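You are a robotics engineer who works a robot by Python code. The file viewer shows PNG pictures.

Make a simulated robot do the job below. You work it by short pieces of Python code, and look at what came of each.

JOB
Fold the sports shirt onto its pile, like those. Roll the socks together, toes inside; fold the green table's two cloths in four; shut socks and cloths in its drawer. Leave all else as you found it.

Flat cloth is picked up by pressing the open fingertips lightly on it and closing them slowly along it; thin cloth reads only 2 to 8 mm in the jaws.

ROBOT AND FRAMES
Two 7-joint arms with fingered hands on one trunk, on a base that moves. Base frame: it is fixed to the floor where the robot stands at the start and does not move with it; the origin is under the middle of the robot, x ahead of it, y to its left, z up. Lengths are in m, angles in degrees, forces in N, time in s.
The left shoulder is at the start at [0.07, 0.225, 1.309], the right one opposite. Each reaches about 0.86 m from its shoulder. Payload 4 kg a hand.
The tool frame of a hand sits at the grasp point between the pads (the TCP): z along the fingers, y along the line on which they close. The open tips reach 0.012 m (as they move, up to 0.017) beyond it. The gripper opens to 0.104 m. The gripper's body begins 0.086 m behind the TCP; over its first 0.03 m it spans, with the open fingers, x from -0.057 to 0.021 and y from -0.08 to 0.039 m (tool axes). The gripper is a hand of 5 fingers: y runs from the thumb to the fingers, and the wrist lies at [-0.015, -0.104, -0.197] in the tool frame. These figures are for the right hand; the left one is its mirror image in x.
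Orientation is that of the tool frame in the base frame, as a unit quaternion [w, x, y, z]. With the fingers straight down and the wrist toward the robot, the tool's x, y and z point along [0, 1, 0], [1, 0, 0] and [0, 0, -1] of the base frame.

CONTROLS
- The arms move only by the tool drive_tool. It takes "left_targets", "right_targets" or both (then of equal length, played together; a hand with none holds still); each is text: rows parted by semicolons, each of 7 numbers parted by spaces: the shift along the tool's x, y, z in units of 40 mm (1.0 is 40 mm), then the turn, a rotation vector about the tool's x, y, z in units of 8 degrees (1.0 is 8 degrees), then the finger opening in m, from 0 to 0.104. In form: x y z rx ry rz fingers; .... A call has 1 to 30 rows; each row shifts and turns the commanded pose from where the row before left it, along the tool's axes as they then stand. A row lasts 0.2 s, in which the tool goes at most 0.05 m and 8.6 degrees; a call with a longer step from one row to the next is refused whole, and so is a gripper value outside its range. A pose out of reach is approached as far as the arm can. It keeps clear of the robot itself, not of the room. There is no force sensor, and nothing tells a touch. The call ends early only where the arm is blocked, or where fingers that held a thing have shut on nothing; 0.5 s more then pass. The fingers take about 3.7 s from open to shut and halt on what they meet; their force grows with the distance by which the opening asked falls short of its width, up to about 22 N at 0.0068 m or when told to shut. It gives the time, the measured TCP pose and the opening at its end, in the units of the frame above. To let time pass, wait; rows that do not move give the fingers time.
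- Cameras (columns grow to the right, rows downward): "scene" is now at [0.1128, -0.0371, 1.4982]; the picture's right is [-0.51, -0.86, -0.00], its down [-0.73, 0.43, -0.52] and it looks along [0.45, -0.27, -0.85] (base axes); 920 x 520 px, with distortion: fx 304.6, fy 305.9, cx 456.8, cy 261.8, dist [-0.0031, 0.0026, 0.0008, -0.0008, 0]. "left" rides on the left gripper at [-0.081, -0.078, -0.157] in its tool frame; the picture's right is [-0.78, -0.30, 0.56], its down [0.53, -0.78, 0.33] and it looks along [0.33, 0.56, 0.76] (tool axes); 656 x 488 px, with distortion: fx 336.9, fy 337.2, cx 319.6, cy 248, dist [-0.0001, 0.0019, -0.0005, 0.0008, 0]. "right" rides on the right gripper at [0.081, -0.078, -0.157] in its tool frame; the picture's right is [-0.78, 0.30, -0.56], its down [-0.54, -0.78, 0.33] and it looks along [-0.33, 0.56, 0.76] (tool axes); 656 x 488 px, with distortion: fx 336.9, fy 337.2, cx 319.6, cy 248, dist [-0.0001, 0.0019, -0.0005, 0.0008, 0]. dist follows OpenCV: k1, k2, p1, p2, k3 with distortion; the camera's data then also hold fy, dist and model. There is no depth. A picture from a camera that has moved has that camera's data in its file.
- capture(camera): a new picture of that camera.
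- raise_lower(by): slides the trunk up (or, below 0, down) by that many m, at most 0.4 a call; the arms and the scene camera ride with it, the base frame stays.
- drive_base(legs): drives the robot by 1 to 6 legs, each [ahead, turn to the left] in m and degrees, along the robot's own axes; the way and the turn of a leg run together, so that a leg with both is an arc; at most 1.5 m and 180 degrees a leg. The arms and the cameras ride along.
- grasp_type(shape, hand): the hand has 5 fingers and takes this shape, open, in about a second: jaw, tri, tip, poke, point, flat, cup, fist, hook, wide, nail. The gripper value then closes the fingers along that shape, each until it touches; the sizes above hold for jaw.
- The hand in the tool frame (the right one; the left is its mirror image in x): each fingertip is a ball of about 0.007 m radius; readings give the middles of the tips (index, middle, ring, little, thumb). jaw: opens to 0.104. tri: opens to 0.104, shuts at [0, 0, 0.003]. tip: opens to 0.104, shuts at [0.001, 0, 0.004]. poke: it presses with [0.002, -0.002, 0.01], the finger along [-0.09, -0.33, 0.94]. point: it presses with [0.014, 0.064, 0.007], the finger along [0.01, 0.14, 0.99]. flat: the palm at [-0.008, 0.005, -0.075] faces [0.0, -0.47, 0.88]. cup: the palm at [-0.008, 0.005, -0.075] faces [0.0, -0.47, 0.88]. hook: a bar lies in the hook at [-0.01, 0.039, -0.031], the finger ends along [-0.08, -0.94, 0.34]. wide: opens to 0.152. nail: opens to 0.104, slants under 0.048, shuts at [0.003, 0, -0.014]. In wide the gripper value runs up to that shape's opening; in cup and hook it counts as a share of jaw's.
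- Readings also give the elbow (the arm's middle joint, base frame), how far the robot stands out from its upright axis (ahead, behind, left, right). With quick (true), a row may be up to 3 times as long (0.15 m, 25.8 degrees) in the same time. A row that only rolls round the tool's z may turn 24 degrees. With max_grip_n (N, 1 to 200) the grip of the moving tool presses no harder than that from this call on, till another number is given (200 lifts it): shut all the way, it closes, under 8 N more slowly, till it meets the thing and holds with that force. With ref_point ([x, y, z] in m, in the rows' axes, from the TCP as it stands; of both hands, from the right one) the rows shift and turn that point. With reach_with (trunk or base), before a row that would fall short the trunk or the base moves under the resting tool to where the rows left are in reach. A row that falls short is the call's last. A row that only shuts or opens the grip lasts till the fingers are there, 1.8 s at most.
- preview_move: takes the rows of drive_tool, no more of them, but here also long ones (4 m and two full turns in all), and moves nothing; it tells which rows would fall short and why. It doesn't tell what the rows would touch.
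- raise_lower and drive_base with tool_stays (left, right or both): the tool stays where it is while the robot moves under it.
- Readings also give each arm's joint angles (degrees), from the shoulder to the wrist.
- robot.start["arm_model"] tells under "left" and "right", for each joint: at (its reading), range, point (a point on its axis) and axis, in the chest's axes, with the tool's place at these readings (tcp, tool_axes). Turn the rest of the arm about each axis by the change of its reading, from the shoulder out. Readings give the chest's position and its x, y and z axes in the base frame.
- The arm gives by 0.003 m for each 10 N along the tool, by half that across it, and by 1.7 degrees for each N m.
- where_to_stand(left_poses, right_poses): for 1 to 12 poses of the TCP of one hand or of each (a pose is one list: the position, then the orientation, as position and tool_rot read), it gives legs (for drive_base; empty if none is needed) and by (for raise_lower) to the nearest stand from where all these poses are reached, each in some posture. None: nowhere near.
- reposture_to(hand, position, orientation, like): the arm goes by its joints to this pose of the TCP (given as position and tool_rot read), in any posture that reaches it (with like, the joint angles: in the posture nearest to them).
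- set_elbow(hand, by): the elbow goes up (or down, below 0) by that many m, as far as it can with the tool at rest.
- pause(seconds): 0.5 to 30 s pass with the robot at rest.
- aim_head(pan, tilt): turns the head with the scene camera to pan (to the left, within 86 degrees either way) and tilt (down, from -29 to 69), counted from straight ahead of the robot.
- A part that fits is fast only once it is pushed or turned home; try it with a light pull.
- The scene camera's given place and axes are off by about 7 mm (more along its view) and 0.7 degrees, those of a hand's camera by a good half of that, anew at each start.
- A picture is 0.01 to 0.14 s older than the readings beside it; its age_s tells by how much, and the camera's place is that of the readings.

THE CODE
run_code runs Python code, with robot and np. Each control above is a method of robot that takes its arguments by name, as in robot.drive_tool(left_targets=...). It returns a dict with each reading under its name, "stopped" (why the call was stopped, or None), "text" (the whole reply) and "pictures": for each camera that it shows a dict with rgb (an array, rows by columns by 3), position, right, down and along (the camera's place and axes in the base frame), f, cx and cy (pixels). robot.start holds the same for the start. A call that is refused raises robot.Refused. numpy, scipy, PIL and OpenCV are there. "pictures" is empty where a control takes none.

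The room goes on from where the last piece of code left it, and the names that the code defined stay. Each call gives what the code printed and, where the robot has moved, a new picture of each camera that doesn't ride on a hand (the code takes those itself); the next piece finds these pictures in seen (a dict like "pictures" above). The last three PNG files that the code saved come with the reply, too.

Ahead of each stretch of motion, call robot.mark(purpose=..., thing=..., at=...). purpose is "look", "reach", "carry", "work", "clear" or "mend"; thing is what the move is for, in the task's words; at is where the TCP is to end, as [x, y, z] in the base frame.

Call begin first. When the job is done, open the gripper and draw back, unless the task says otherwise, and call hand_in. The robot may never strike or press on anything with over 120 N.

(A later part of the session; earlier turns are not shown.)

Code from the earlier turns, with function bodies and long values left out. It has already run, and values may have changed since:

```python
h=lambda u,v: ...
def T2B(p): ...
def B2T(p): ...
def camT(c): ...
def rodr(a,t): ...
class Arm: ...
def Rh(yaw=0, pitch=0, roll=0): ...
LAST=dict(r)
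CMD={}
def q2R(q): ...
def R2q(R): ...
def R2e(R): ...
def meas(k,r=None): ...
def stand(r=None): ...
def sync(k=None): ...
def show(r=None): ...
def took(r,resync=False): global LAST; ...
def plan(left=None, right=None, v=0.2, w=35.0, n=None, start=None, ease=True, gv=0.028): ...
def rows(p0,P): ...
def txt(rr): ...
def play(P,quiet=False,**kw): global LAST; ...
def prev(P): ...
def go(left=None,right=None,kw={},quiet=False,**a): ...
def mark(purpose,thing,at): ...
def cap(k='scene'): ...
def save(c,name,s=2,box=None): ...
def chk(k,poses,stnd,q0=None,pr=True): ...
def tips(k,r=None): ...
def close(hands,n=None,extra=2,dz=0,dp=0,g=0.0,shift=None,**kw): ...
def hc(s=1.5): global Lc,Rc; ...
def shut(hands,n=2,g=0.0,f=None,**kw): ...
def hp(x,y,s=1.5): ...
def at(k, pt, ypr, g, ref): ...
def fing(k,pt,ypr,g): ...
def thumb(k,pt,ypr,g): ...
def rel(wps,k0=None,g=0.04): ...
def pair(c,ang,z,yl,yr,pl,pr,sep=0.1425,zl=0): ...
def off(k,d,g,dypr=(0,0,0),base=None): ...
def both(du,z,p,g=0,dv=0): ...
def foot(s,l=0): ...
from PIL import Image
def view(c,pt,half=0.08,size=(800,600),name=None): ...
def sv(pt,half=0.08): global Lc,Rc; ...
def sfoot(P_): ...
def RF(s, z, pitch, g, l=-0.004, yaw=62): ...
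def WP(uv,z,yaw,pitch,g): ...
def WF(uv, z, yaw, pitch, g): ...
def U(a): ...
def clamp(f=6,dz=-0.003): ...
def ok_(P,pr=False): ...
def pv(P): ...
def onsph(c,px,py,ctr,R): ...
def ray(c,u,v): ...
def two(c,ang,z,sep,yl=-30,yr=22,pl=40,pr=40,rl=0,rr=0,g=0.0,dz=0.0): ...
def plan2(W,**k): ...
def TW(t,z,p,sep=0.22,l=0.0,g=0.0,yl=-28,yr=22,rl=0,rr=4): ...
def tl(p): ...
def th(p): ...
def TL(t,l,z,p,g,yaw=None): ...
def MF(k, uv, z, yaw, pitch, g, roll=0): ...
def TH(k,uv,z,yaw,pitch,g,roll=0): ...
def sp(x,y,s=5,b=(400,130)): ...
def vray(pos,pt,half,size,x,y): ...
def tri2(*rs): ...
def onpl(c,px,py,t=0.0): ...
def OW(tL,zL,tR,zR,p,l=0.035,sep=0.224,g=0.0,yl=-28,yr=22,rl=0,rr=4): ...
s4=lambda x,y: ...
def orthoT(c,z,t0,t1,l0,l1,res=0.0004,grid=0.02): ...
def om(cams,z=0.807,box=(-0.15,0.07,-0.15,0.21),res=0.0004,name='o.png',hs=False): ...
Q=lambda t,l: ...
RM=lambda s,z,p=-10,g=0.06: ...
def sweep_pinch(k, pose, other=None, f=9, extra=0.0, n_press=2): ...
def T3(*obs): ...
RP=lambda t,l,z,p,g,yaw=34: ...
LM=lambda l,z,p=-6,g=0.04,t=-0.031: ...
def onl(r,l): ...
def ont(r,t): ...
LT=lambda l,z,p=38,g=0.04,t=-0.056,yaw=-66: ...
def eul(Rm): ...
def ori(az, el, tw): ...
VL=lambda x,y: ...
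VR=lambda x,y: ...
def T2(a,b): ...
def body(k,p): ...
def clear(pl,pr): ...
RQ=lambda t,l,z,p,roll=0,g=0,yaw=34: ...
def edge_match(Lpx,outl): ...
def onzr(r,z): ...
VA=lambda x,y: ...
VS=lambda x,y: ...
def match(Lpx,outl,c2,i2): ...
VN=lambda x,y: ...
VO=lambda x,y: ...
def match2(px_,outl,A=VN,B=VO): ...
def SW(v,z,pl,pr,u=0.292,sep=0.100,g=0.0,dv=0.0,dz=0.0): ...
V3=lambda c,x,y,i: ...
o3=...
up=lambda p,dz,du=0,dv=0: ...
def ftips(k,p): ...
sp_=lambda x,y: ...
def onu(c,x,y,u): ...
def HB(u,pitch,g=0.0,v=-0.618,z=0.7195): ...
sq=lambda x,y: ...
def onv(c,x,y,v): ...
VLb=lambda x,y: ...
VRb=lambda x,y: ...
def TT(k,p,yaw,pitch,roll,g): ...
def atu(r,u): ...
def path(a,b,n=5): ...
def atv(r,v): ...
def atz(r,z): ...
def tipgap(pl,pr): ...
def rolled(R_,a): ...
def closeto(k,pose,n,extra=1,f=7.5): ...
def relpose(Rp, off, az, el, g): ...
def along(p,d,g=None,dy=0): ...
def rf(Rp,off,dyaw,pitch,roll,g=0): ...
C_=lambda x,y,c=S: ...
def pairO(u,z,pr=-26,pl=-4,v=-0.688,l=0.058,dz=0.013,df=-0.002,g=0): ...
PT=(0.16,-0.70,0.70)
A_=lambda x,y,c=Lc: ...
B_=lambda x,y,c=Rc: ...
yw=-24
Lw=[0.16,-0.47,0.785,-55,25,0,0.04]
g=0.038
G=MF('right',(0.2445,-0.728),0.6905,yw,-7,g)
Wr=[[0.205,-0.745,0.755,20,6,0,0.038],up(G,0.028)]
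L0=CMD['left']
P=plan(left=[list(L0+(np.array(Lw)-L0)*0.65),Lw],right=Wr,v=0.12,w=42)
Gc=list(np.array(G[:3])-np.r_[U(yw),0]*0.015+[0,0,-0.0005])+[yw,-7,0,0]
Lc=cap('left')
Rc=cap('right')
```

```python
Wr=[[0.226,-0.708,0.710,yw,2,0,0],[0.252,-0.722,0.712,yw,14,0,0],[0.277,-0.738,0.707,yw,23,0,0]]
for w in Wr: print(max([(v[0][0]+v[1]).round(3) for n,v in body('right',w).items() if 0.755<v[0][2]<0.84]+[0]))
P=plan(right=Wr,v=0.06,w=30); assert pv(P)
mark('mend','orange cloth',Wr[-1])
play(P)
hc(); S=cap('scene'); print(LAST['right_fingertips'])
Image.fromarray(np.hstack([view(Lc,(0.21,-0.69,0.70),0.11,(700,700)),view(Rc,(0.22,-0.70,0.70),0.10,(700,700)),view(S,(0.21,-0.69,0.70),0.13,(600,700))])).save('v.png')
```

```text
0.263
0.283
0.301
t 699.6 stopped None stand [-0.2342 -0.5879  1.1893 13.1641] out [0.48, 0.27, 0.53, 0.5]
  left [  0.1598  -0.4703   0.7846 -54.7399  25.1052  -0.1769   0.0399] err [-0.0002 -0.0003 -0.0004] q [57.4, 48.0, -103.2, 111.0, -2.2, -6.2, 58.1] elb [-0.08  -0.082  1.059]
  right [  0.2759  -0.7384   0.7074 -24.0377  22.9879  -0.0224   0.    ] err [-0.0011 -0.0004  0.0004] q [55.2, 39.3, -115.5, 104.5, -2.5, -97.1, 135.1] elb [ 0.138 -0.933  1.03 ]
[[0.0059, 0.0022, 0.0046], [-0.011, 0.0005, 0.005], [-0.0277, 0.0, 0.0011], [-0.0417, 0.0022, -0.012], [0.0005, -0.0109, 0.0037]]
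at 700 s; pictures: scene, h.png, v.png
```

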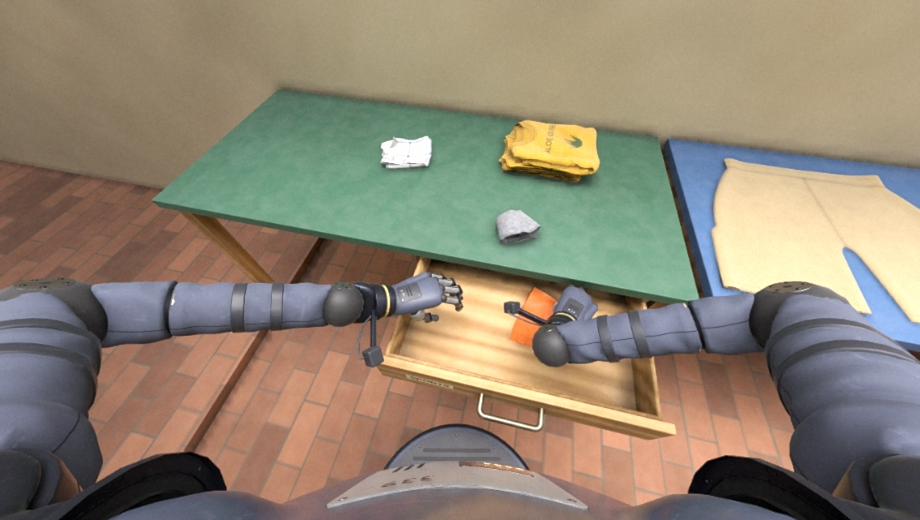

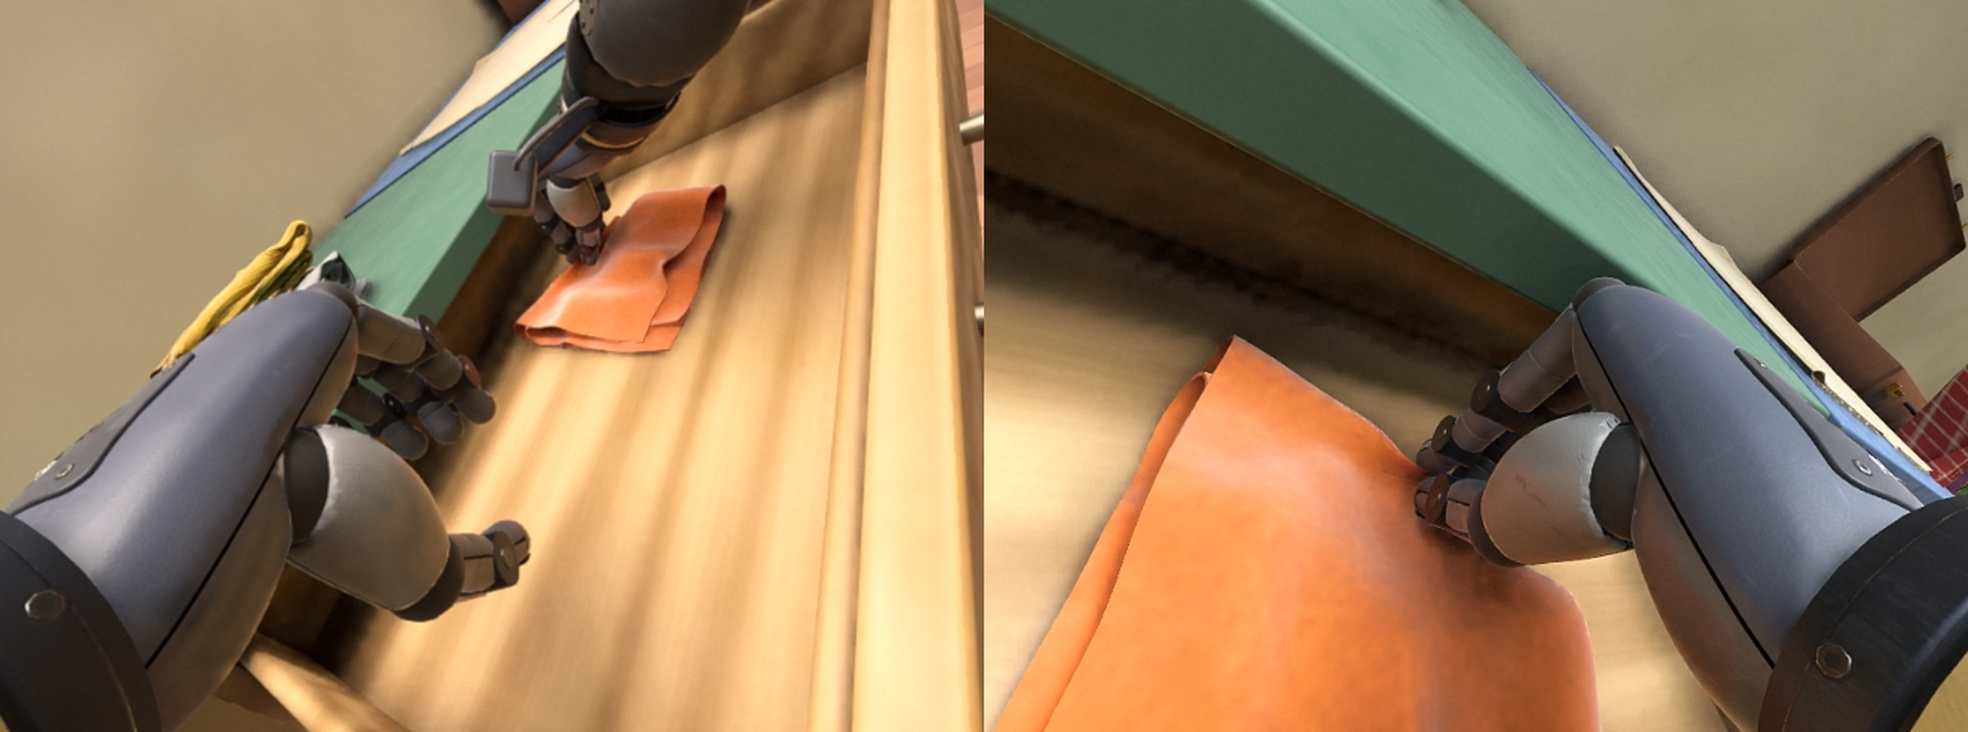

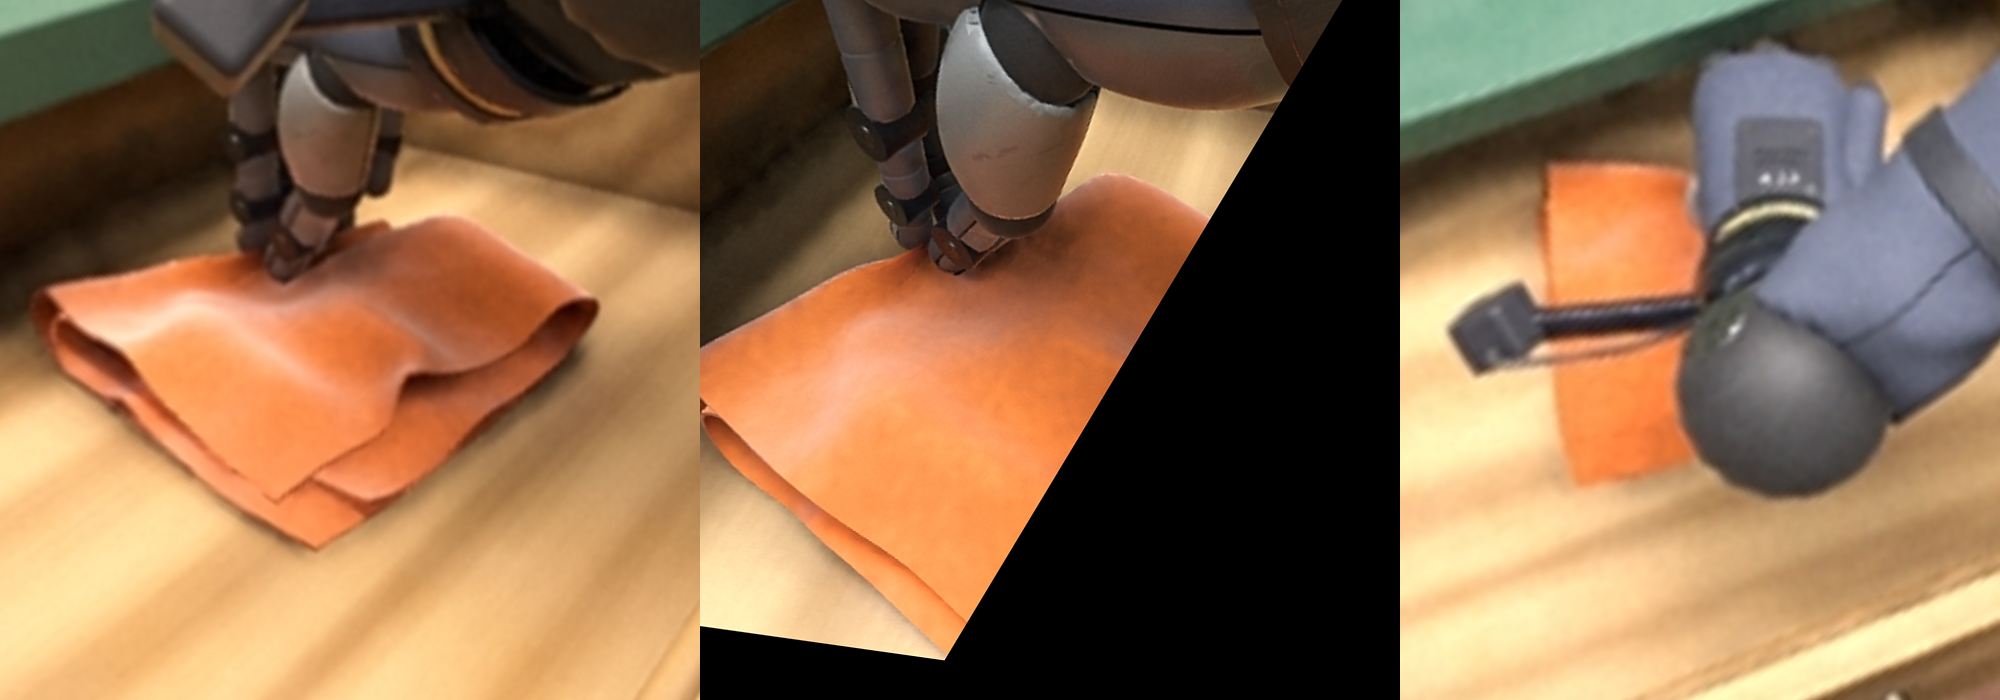

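```python
Wr=[[0.275,-0.738,0.7095,yw,31,0,0.014],[0.268,-0.737,0.728,yw+4,33,0,0.02],[0.235,-0.76,0.765,5,26,4,0.03],[0.215,-0.79,0.785,28,18,6,0.035]]
P=plan(right=Wr,v=0.08,w=35); 
def edgegap(k,p):
    b=body(k,p); return min((np.hypot(max(0,0.293-v[0][0]),max(0,0.77-v[0][2],v[0][2]-0.801))-v[1]).round(4) for v in b.values())
print([edgegap('right',p) for p in P['right']]); assert pv(P)
mark('clear','orange cloth',Wr[-1])
play(P)
hc(); S=cap('scene')
o3(0.695,(0.10,0.34,-0.84,-0.60),cams=(Lc,S,Rc))
Image.fromarray(np.hstack([view(Lc,(0.22,-0.70,0.70),0.11,(950,700)),view(Rc,(0.22,-0.71,0.70),0.11,(950,700))])).save('v.png')
```

```text
[np.float64(0.0032), np.float64(0.0022), np.float64(0.0008), np.float64(-0.0012), np.float64(0.0039), np.float64(0.0099), np.float64(0.0165), np.float64(0.0215), np.float64(0.0278), np.float64(0.0309), np.float64(0.0309), np.float64(0.0308), np.float64(0.0307), np.float64(0.0307)]
t 702.8 stopped None stand [-0.2341 -0.5882  1.1893 13.1641] out [0.47, 0.27, 0.53, 0.62]
  left [  0.1599  -0.4705   0.7846 -54.7399  25.1052  -0.1769   0.0399] err [-0.0001 -0.0005 -0.0004] q [57.3, 48.0, -103.2, 111.0, -2.3, -6.2, 58.1] elb [-0.08  -0.082  1.059]
  right [ 0.214  -0.7905  0.7852 28.121  18.0138  5.9876  0.0342] err [-0.001  -0.0005  0.0002] q [63.7, 83.8, -120.5, 123.0, -45.1, -29.2, 123.1] elb [ 0.002 -1.099  1.157]
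at 703 s; pictures: scene, h.png, o.png, v.png
```

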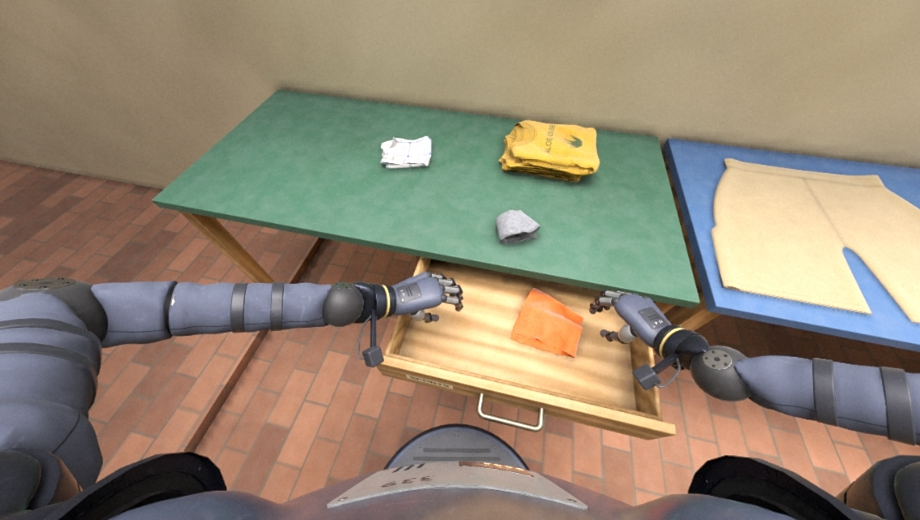

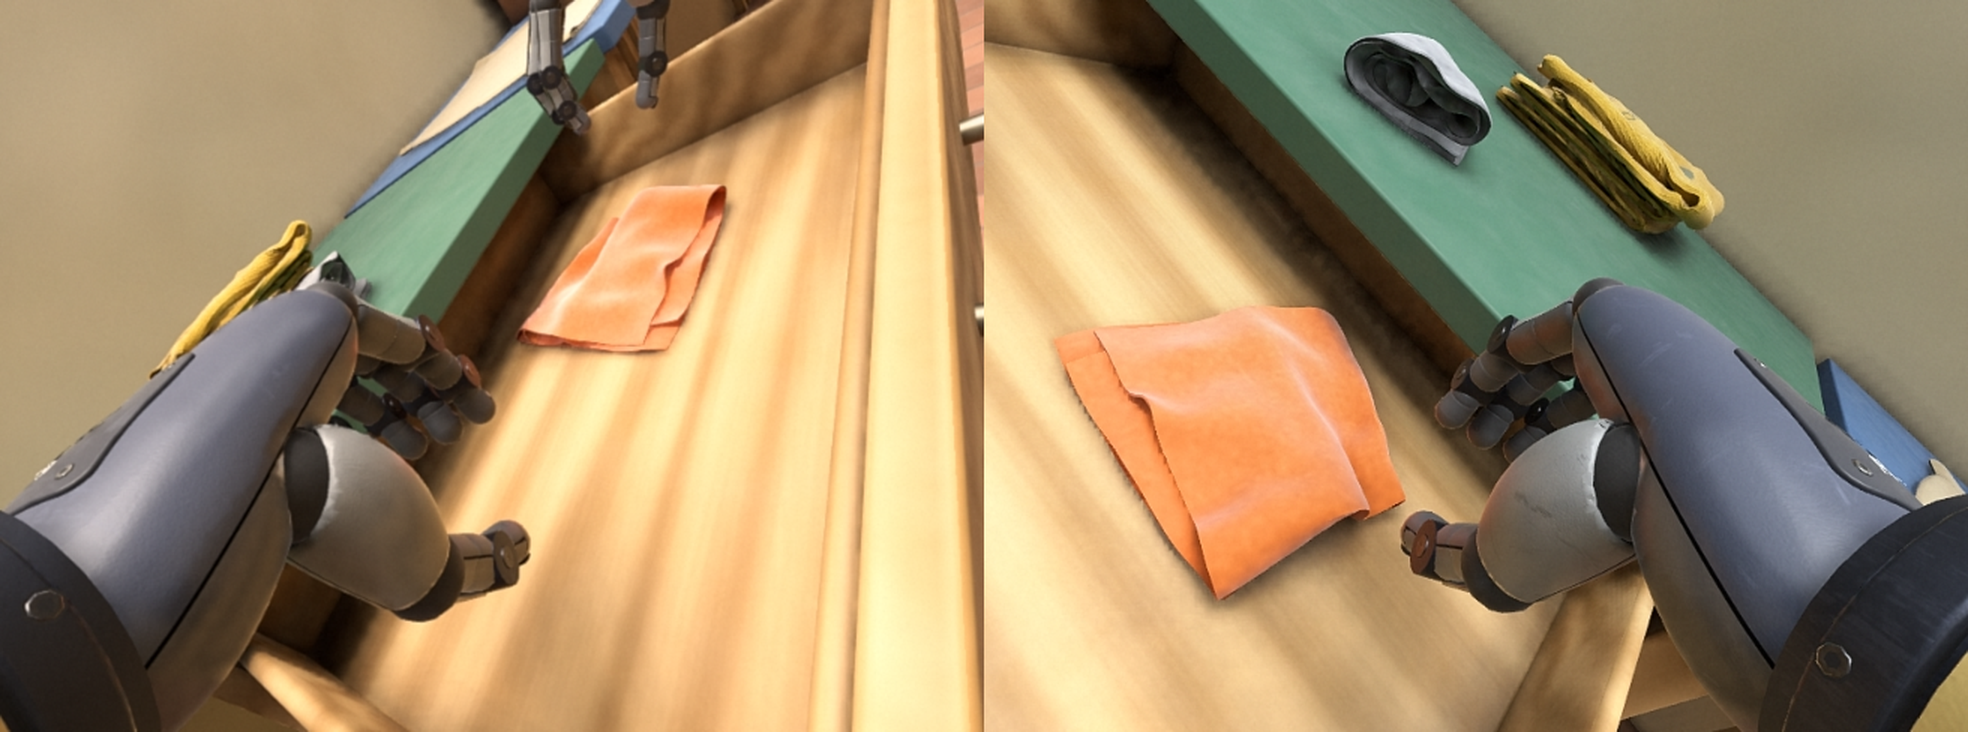

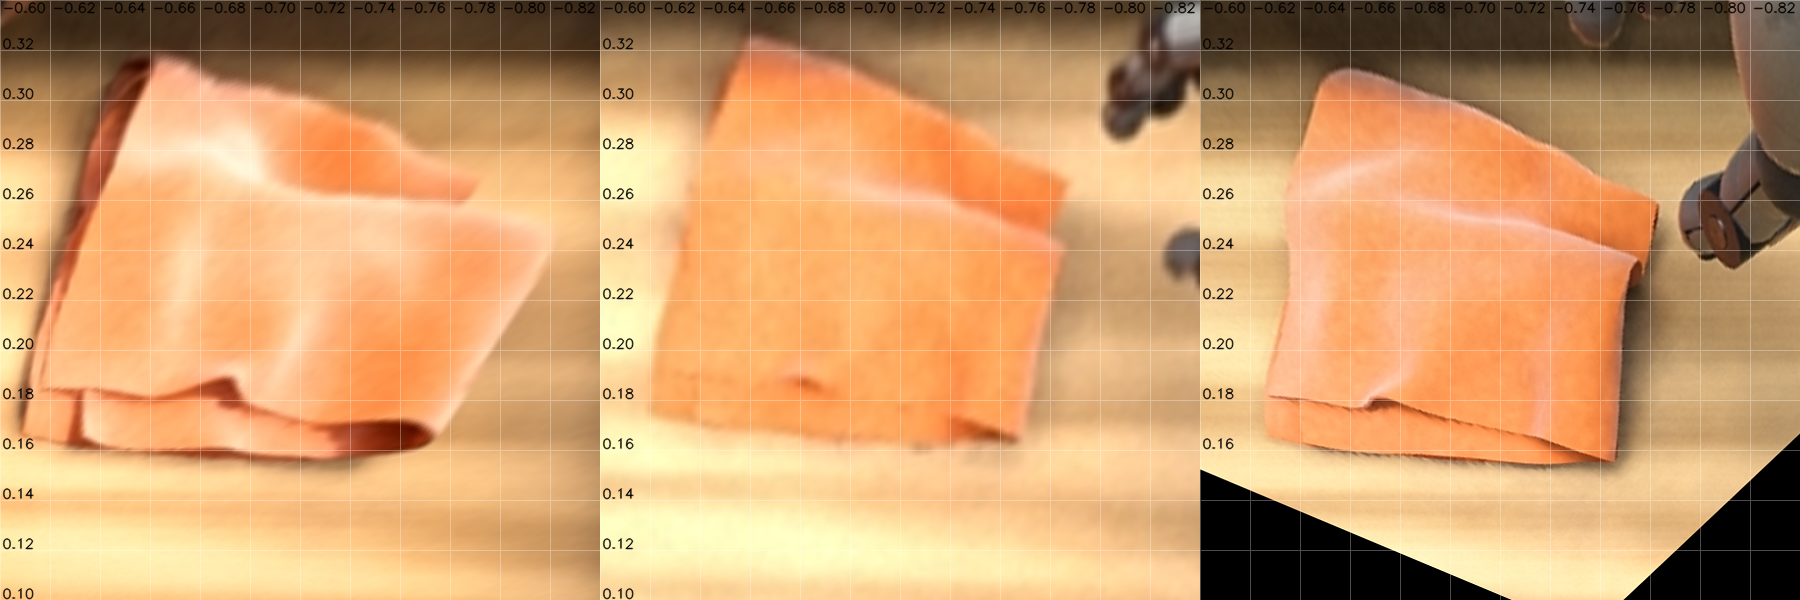

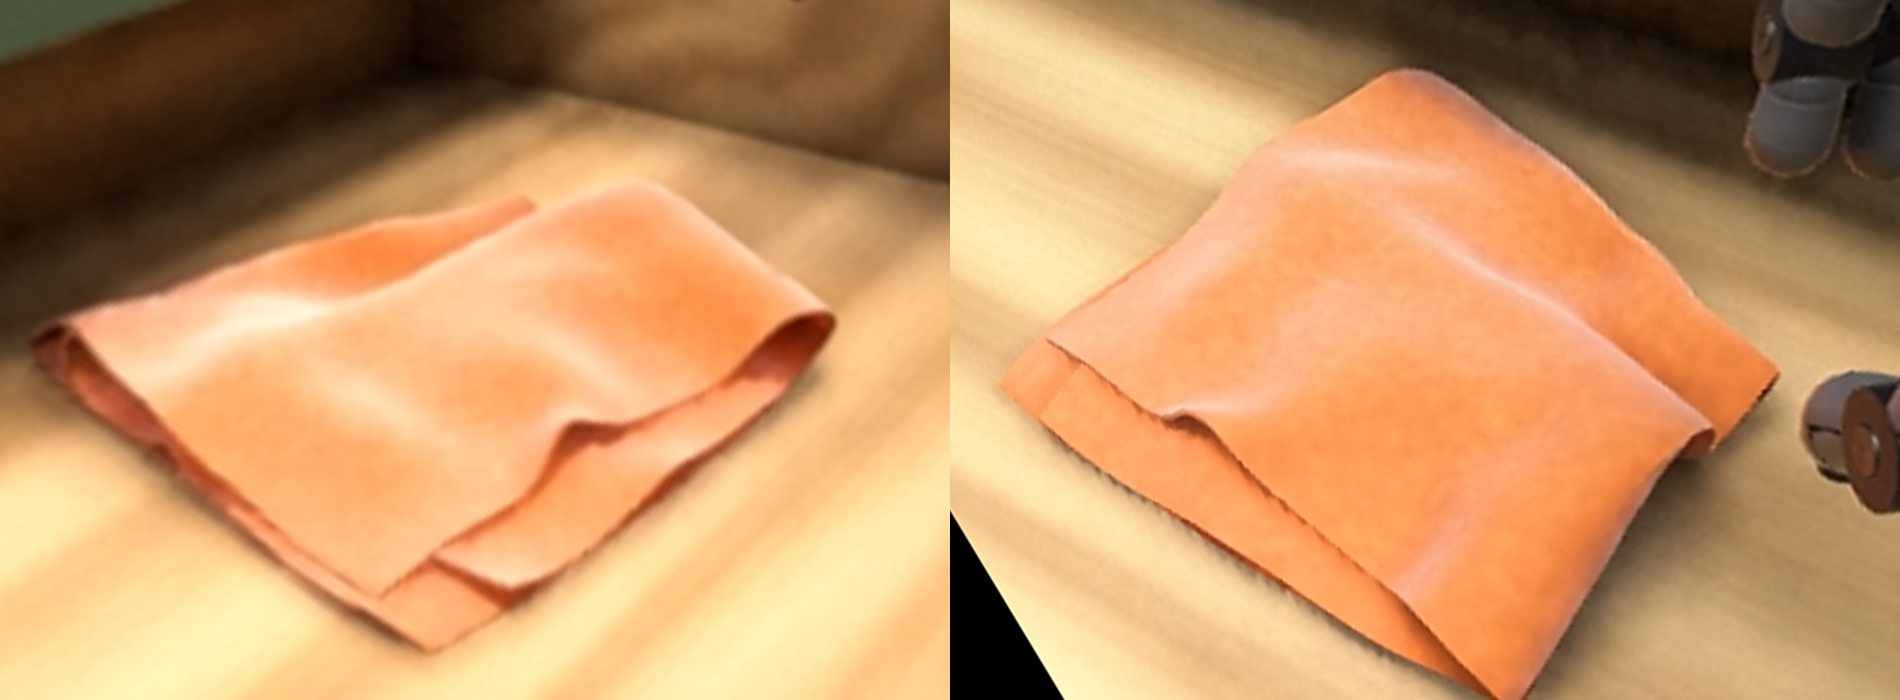

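```python
PT=(0.22,-0.70,0.70)
A_=lambda x,y,c=Lc:vray(c['position'],(0.22,-0.70,0.70),0.11,(950,700),x,y)
B_=lambda x,y,c=Rc:vray(c['position'],(0.22,-0.71,0.70),0.11,(950,700),x-950,y)
print('corner',tri2(A_(530,198),B_(1778,374)),'crest',tri2(A_(650,182),B_(1708,432)),'end',tri2(A_(834,322),B_(1515,700)))
def IX(k,p,yaw,pitch,roll,g):
    s=1 if k=='right' else -1; o=np.array([0.0064*s,g/2+0.007,0.0046]); q=np.array(p)-Rh(yaw,pitch,roll)@o; return list(q)+[yaw,pitch,roll,g]
def wallgap(k,p):
    out=[]
    for n,(c,r) in body(k,p).items():
        d=[np.hypot(max(0,c[0]-0.048,0.027-c[0]),max(0,c[2]-0.767)),np.hypot(max(0,c[0]-0.060,0.048-c[0]),max(0,c[2]-0.752)),
           np.hypot(max(0,c[1]+0.898,-0.906-c[1]),max(0,c[2]-0.752)),np.hypot(max(0,-0.375-c[1],c[1]+0.366),max(0,c[2]-0.752))]
        out.append((round(float(min(d)-r),3),n))
    return min(out)
for yw_,pt_,rl_ in ((95,-15,-34),(85,-10,-38),(100,-18,-36)):
    a=IX('right',(0.251,-0.772,0.698),yw_,pt_,rl_,0.012); b=IX('right',(0.277,-0.798,0.698),yw_,pt_,rl_-8,0.012)
    W=[[0.215,-0.785,0.775,55,-8,-10,0.025],up(a,0.035,-0.01),a,b,up(b,0.025,-0.012),[0.21,-0.78,0.79,70,-8,-15,0.02]]
    print(yw_,[edgegap('right',w) for w in W],[wallgap('right',w) for w in W]); print(ftips('right',a).tolist(),pv(plan(right=W,v=0.15,w=40)))
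```

```text
corner (array([ 0.2576, -0.783 ,  0.6981]), [0.0018, 0.0018]) crest (array([ 0.2187, -0.7768,  0.7161]), [0.0004, 0.0004]) end (array([ 0.1583, -0.7653,  0.697 ]), [0.0014, 0.0014])
95 [np.float64(0.0219), np.float64(0.0152), np.float64(0.0211), np.float64(0.0058), np.float64(-0.0022), np.float64(0.034)] [(0.09, 'th'), (0.064, 'cam'), (0.044, 'cam'), (0.013, 'cam'), (0.036, 'cam'), (0.099, 'th')]
[[0.251, -0.772, 0.698], [0.2641, -0.7683, 0.7074], [0.2771, -0.7637, 0.7204], [0.2811, -0.7561, 0.7359], [0.2576, -0.7963, 0.7097]] True
85 [np.float64(0.0219), np.float64(0.0165), np.float64(0.0196), np.float64(0.0042), np.float64(-0.001), np.float64(0.034)] [(0.09, 'th'), (0.04, 'cam'), (0.019, 'cam'), (0.013, 'cam'), (0.024, 'cam'), (0.099, 'th')]
[[0.251, -0.772, 0.698], [0.2637, -0.7713, 0.7085], [0.2763, -0.7699, 0.7226], [0.2803, -0.7643, 0.7389], [0.2528, -0.7979, 0.7078]] True
100 [np.float64(0.0219), np.float64(0.0186), np.float64(0.0259), np.float64(0.0128), np.float64(0.0013), np.float64(0.034)] [(0.09, 'th'), (0.064, 'cam'), (0.042, 'cam'), (0.008, 'cam'), (0.033, 'cam'), (0.099, 'th')]
[[0.251, -0.772, 0.698], [0.2633, -0.7666, 0.7077], [0.2752, -0.7602, 0.7209], [0.2778, -0.7515, 0.7361], [0.2594, -0.795, 0.7112]] True
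at 703 s; pictures: scene
```

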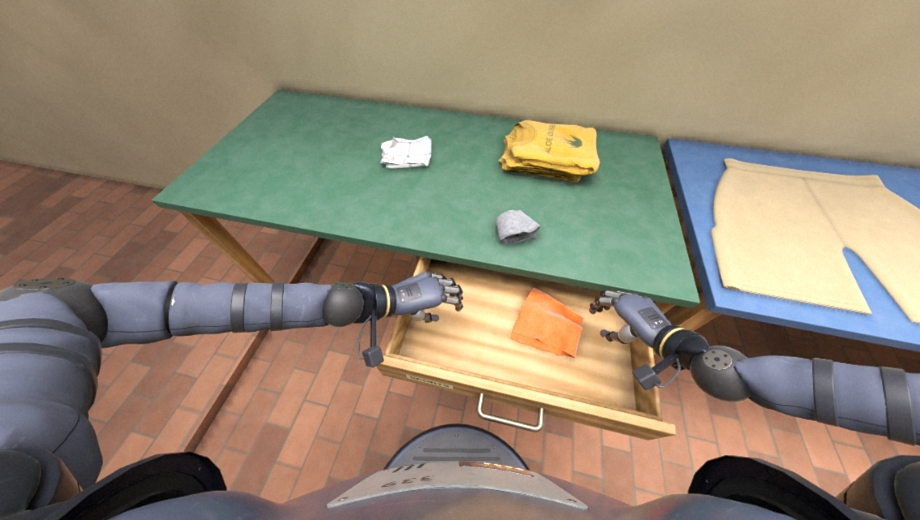

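```python
a=IX('right',(0.249,-0.770,0.6982),97,-18,-34,0.012); b=IX('right',(0.277,-0.793,0.6982),97,-18,-42,0.012)
W=[[0.215,-0.785,0.775,58,-8,-10,0.025],up(a,0.035,-0.008),a]
Wx=[up(b,0.011,-0.002),up(b,0.026,-0.022),up(b,0.06,-0.05)]
P=plan(right=W+[b]+Wx,v=0.15,w=40); print([edgegap('right',p) for p in P['right']],min(wallgap('right',p) for p in P['right'])); assert pv(P)
mark('mend','orange cloth',b)
go(right=W,v=0.12,w=42,quiet=True)
Rc=cap('right'); i1=view(Rc,(0.235,-0.75,0.70),0.08,(650,600)); print(tips('right')[0])
go(right=[b],v=0.035)
Rc=cap('right'); Lc=cap('left'); print(tips('right')[0])
Image.fromarray(np.hstack([i1,view(Rc,(0.235,-0.75,0.70),0.08,(650,600)),view(Lc,(0.22,-0.72,0.70),0.11,(650,600))])).save('v.png')
```

```text
[np.float64(0.0298), np.float64(0.0282), np.float64(0.0263), np.float64(0.0249), np.float64(0.024), np.float64(0.0234), np.float64(0.0225), np.float64(0.0229), np.float64(0.0243), np.float64(0.0242), np.float64(0.024), np.float64(0.0237), np.float64(0.0229), np.float64(0.0214), np.float64(0.0186), np.float64(0.0146), np.float64(0.026), np.float64(0.0141), np.float64(0.0082), np.float64(0.0047), np.float64(0.021), np.float64(0.0319), np.float64(0.0365)] (0.024, 'cam')
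[ 0.2476 -0.7704  0.6993]
t 708.9 stopped None stand [-0.2341 -0.5881  1.1899 13.1641] out [0.49, 0.27, 0.53, 0.6]
  left [  0.1599  -0.4705   0.7846 -54.7399  25.1052  -0.1769   0.0399] err [-0.0001 -0.0005 -0.0004] q [57.2, 48.0, -103.1, 110.9, -2.3, -6.2, 58.1] elb [-0.08  -0.082  1.059]
  right [  0.2787  -0.8034   0.7095  96.7933 -18.1071 -41.6812   0.0134] err [-0.0012 -0.0007 -0.    ] q [56.7, 69.3, -109.7, 106.2, -4.5, -16.9, 3.7] elb [ 0.06  -1.061  1.111]
[ 0.2753 -0.7941  0.6987]
at 709 s; pictures: scene, v.png
```

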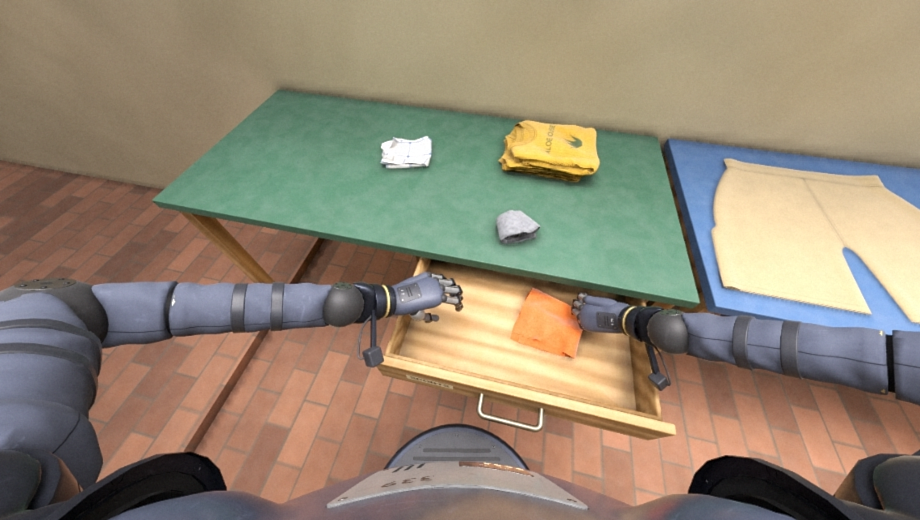

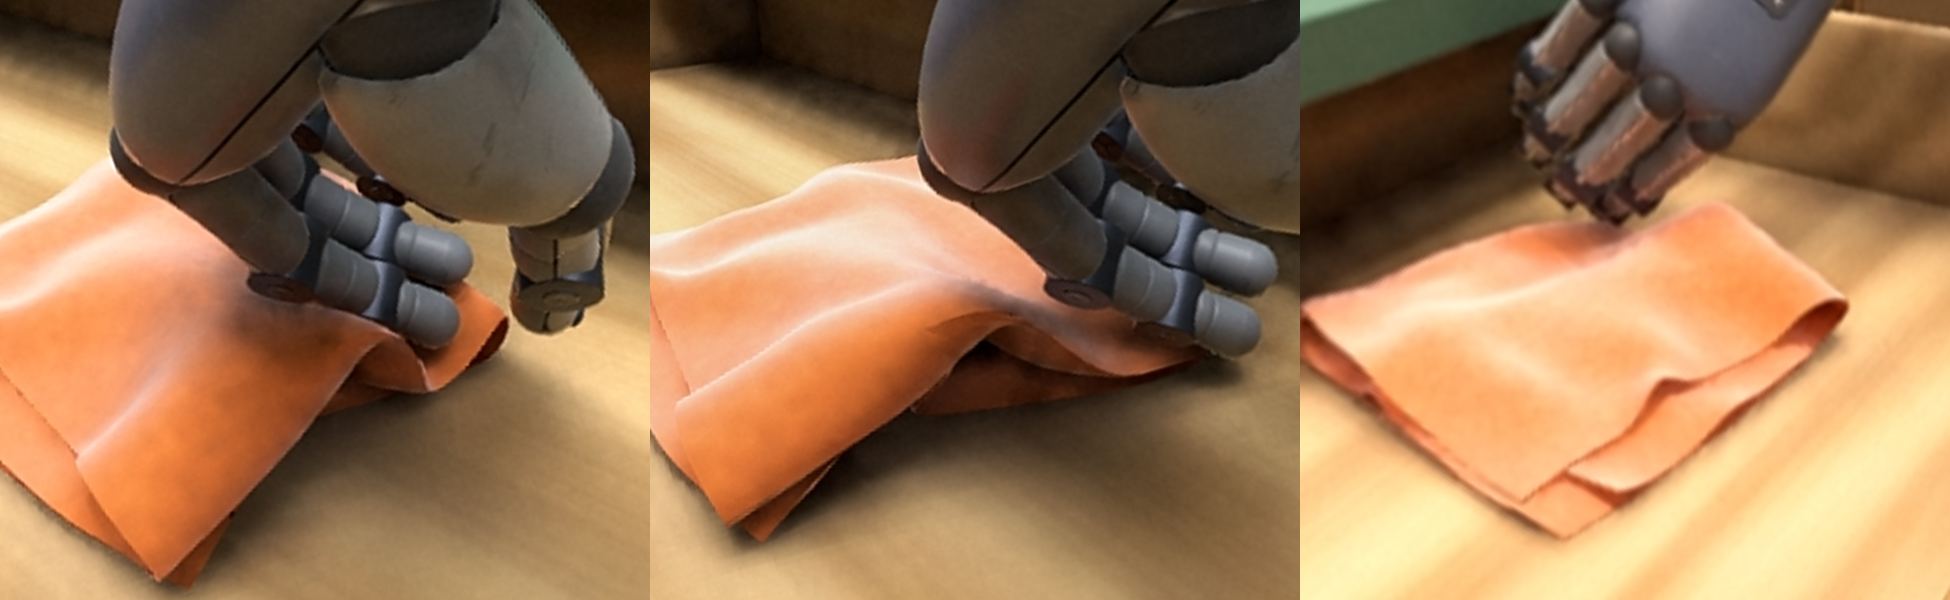

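```python
Wr=Wx+[[0.20,-0.76,0.82,70,-5,-20,0.03]]
P=plan(right=Wr,v=0.1,w=40); print(min(edgegap('right',p) for p in P['right']),min(wallgap('right',p) for p in P['right'])); assert pv(P)
mark('clear','orange cloth',Wr[-1])
play(P)
hc(); S=cap('scene')
o3(0.695,(0.10,0.34,-0.84,-0.60),cams=(Lc,S,Rc))
Image.fromarray(np.hstack([view(Lc,(0.22,-0.70,0.70),0.11,(950,700)),view(Rc,(0.22,-0.71,0.70),0.11,(950,700))])).save('v.png')
```

```text
0.0033 (0.023, 'cam')
t 712.3 stopped None stand [-0.2341 -0.5881  1.19   13.1641] out [0.47, 0.27, 0.53, 0.62]
  left [  0.1599  -0.4705   0.7846 -54.7399  25.1052  -0.1769   0.0399] err [-0.0001 -0.0005 -0.0004] q [57.2, 48.0, -103.1, 110.9, -2.3, -6.2, 58.1] elb [-0.08  -0.082  1.059]
  right [  0.1995  -0.7602   0.8204  70.1036  -5.1839 -20.0442   0.0298] err [-0.0005 -0.0002  0.0004] q [71.6, 79.2, -110.8, 133.2, 27.2, -37.4, 17.7] elb [ 0.03  -1.086  1.158]
at 712 s; pictures: scene, h.png, o.png, v.png
```

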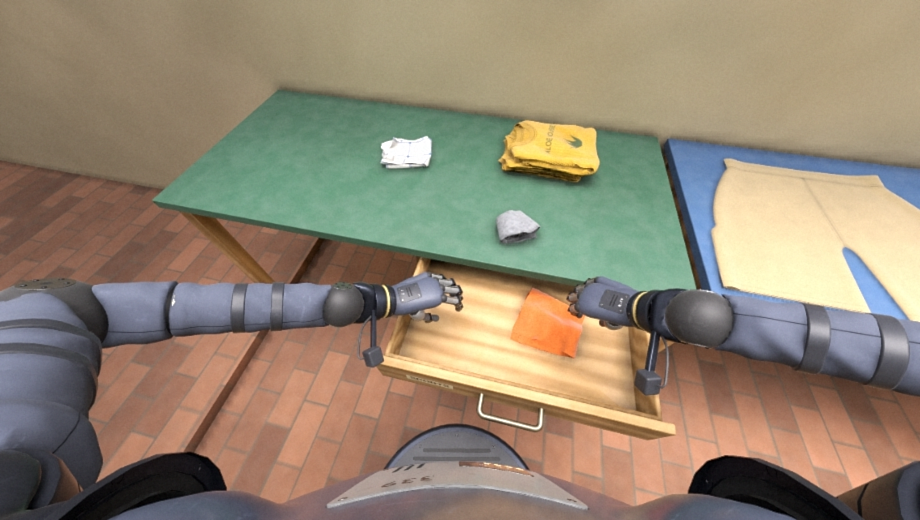

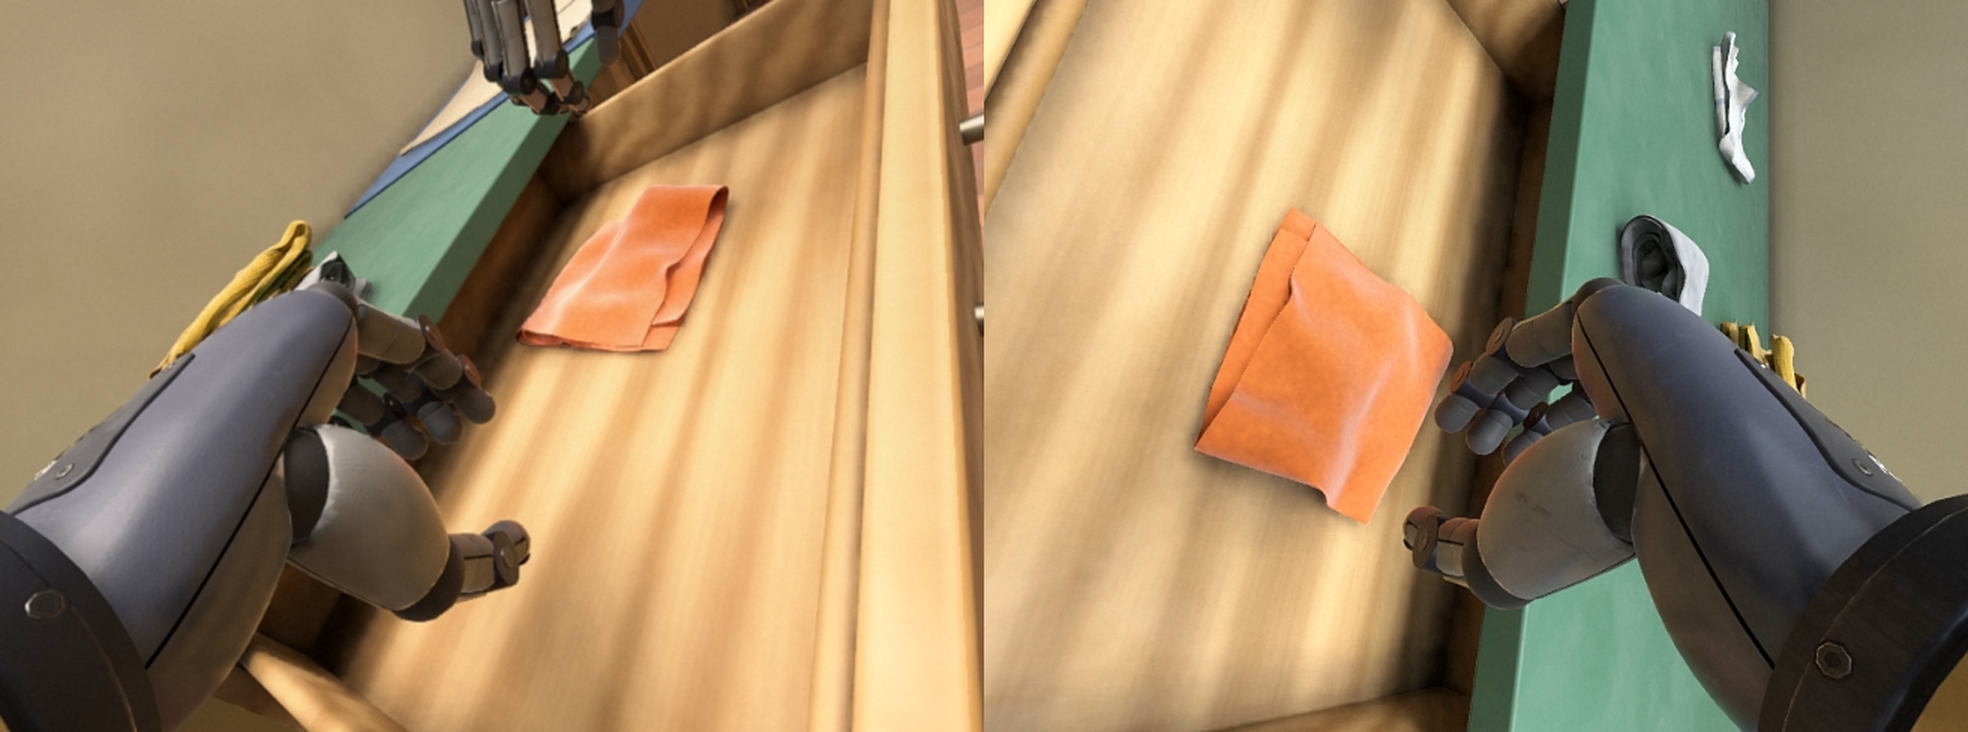

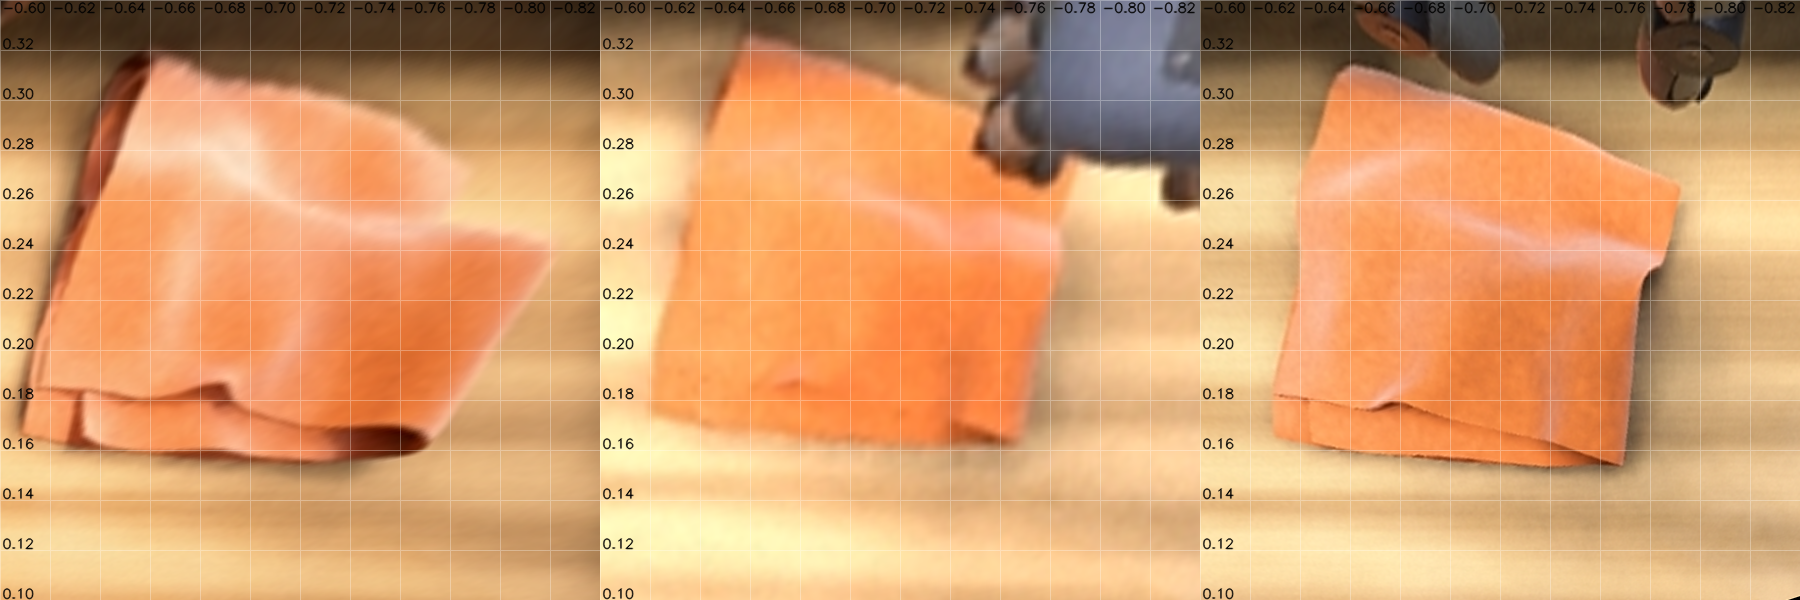

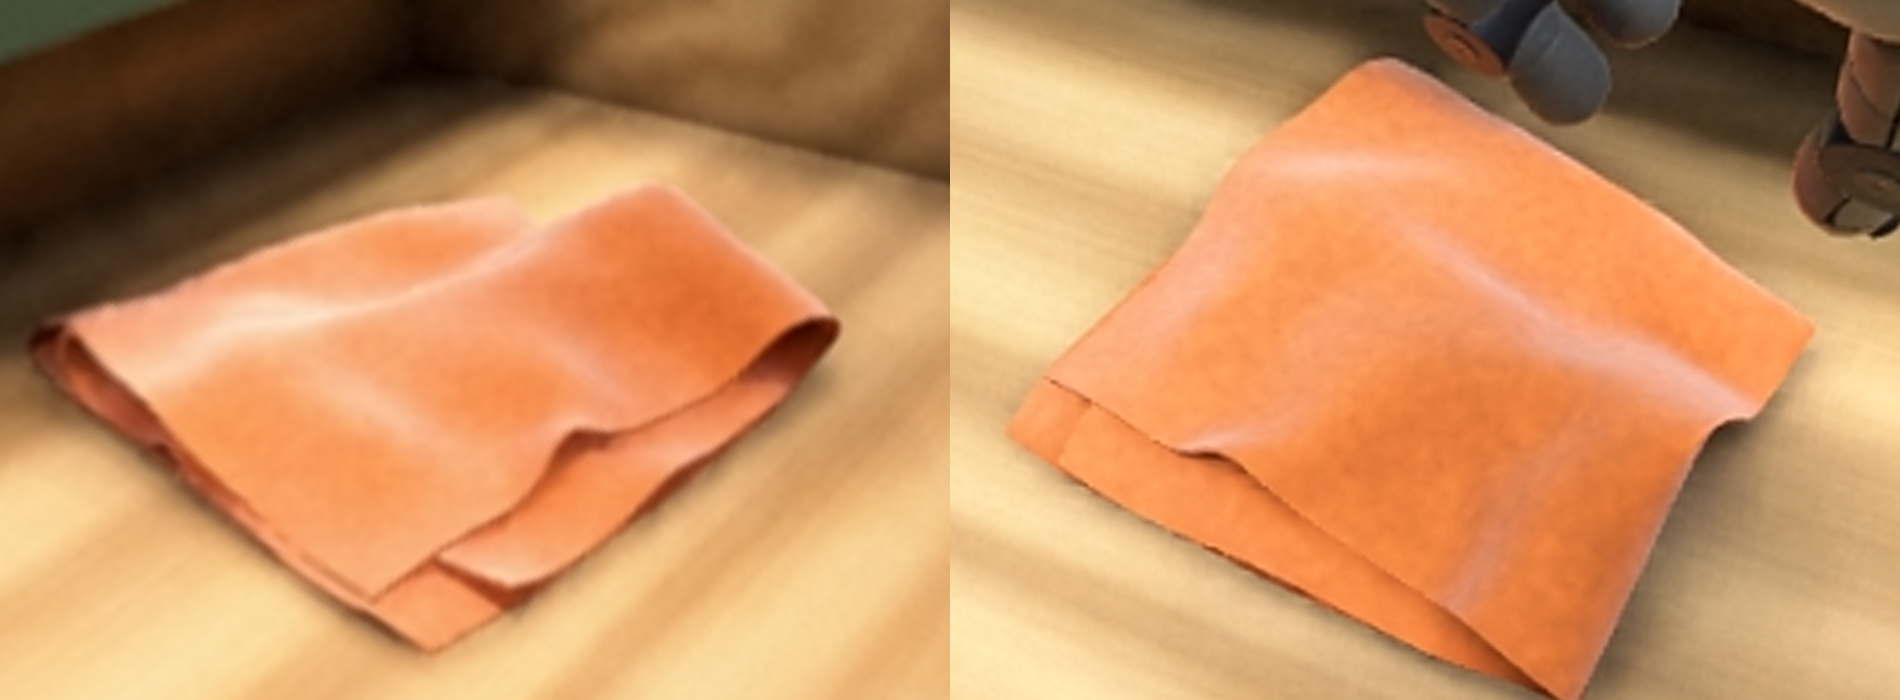

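```python
import inspect
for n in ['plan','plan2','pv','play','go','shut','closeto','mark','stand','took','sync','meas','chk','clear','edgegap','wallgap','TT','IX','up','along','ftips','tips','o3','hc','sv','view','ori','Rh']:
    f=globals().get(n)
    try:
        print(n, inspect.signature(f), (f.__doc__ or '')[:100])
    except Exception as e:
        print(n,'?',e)
print(CMD)
print(stand())
S=cap('scene'); save(S,'s.png',1.5)
hc()
```

```text
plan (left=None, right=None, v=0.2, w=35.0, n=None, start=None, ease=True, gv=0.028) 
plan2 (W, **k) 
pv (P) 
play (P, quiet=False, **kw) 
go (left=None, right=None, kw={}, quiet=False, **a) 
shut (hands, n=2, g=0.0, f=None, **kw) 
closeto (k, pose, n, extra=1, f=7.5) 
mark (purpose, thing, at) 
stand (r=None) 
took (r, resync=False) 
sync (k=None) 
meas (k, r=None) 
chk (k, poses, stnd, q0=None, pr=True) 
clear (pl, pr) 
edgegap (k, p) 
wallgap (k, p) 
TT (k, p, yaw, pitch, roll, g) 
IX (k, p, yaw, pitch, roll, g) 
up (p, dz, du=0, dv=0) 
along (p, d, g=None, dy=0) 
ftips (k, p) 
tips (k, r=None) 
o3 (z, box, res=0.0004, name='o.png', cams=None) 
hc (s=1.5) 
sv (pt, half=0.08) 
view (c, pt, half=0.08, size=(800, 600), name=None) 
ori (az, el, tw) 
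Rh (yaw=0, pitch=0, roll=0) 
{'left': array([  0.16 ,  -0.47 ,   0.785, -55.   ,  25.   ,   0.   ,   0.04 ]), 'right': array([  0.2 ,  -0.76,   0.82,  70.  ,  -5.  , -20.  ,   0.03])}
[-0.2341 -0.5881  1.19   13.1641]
at 712 s; pictures: s.png, h.png
```

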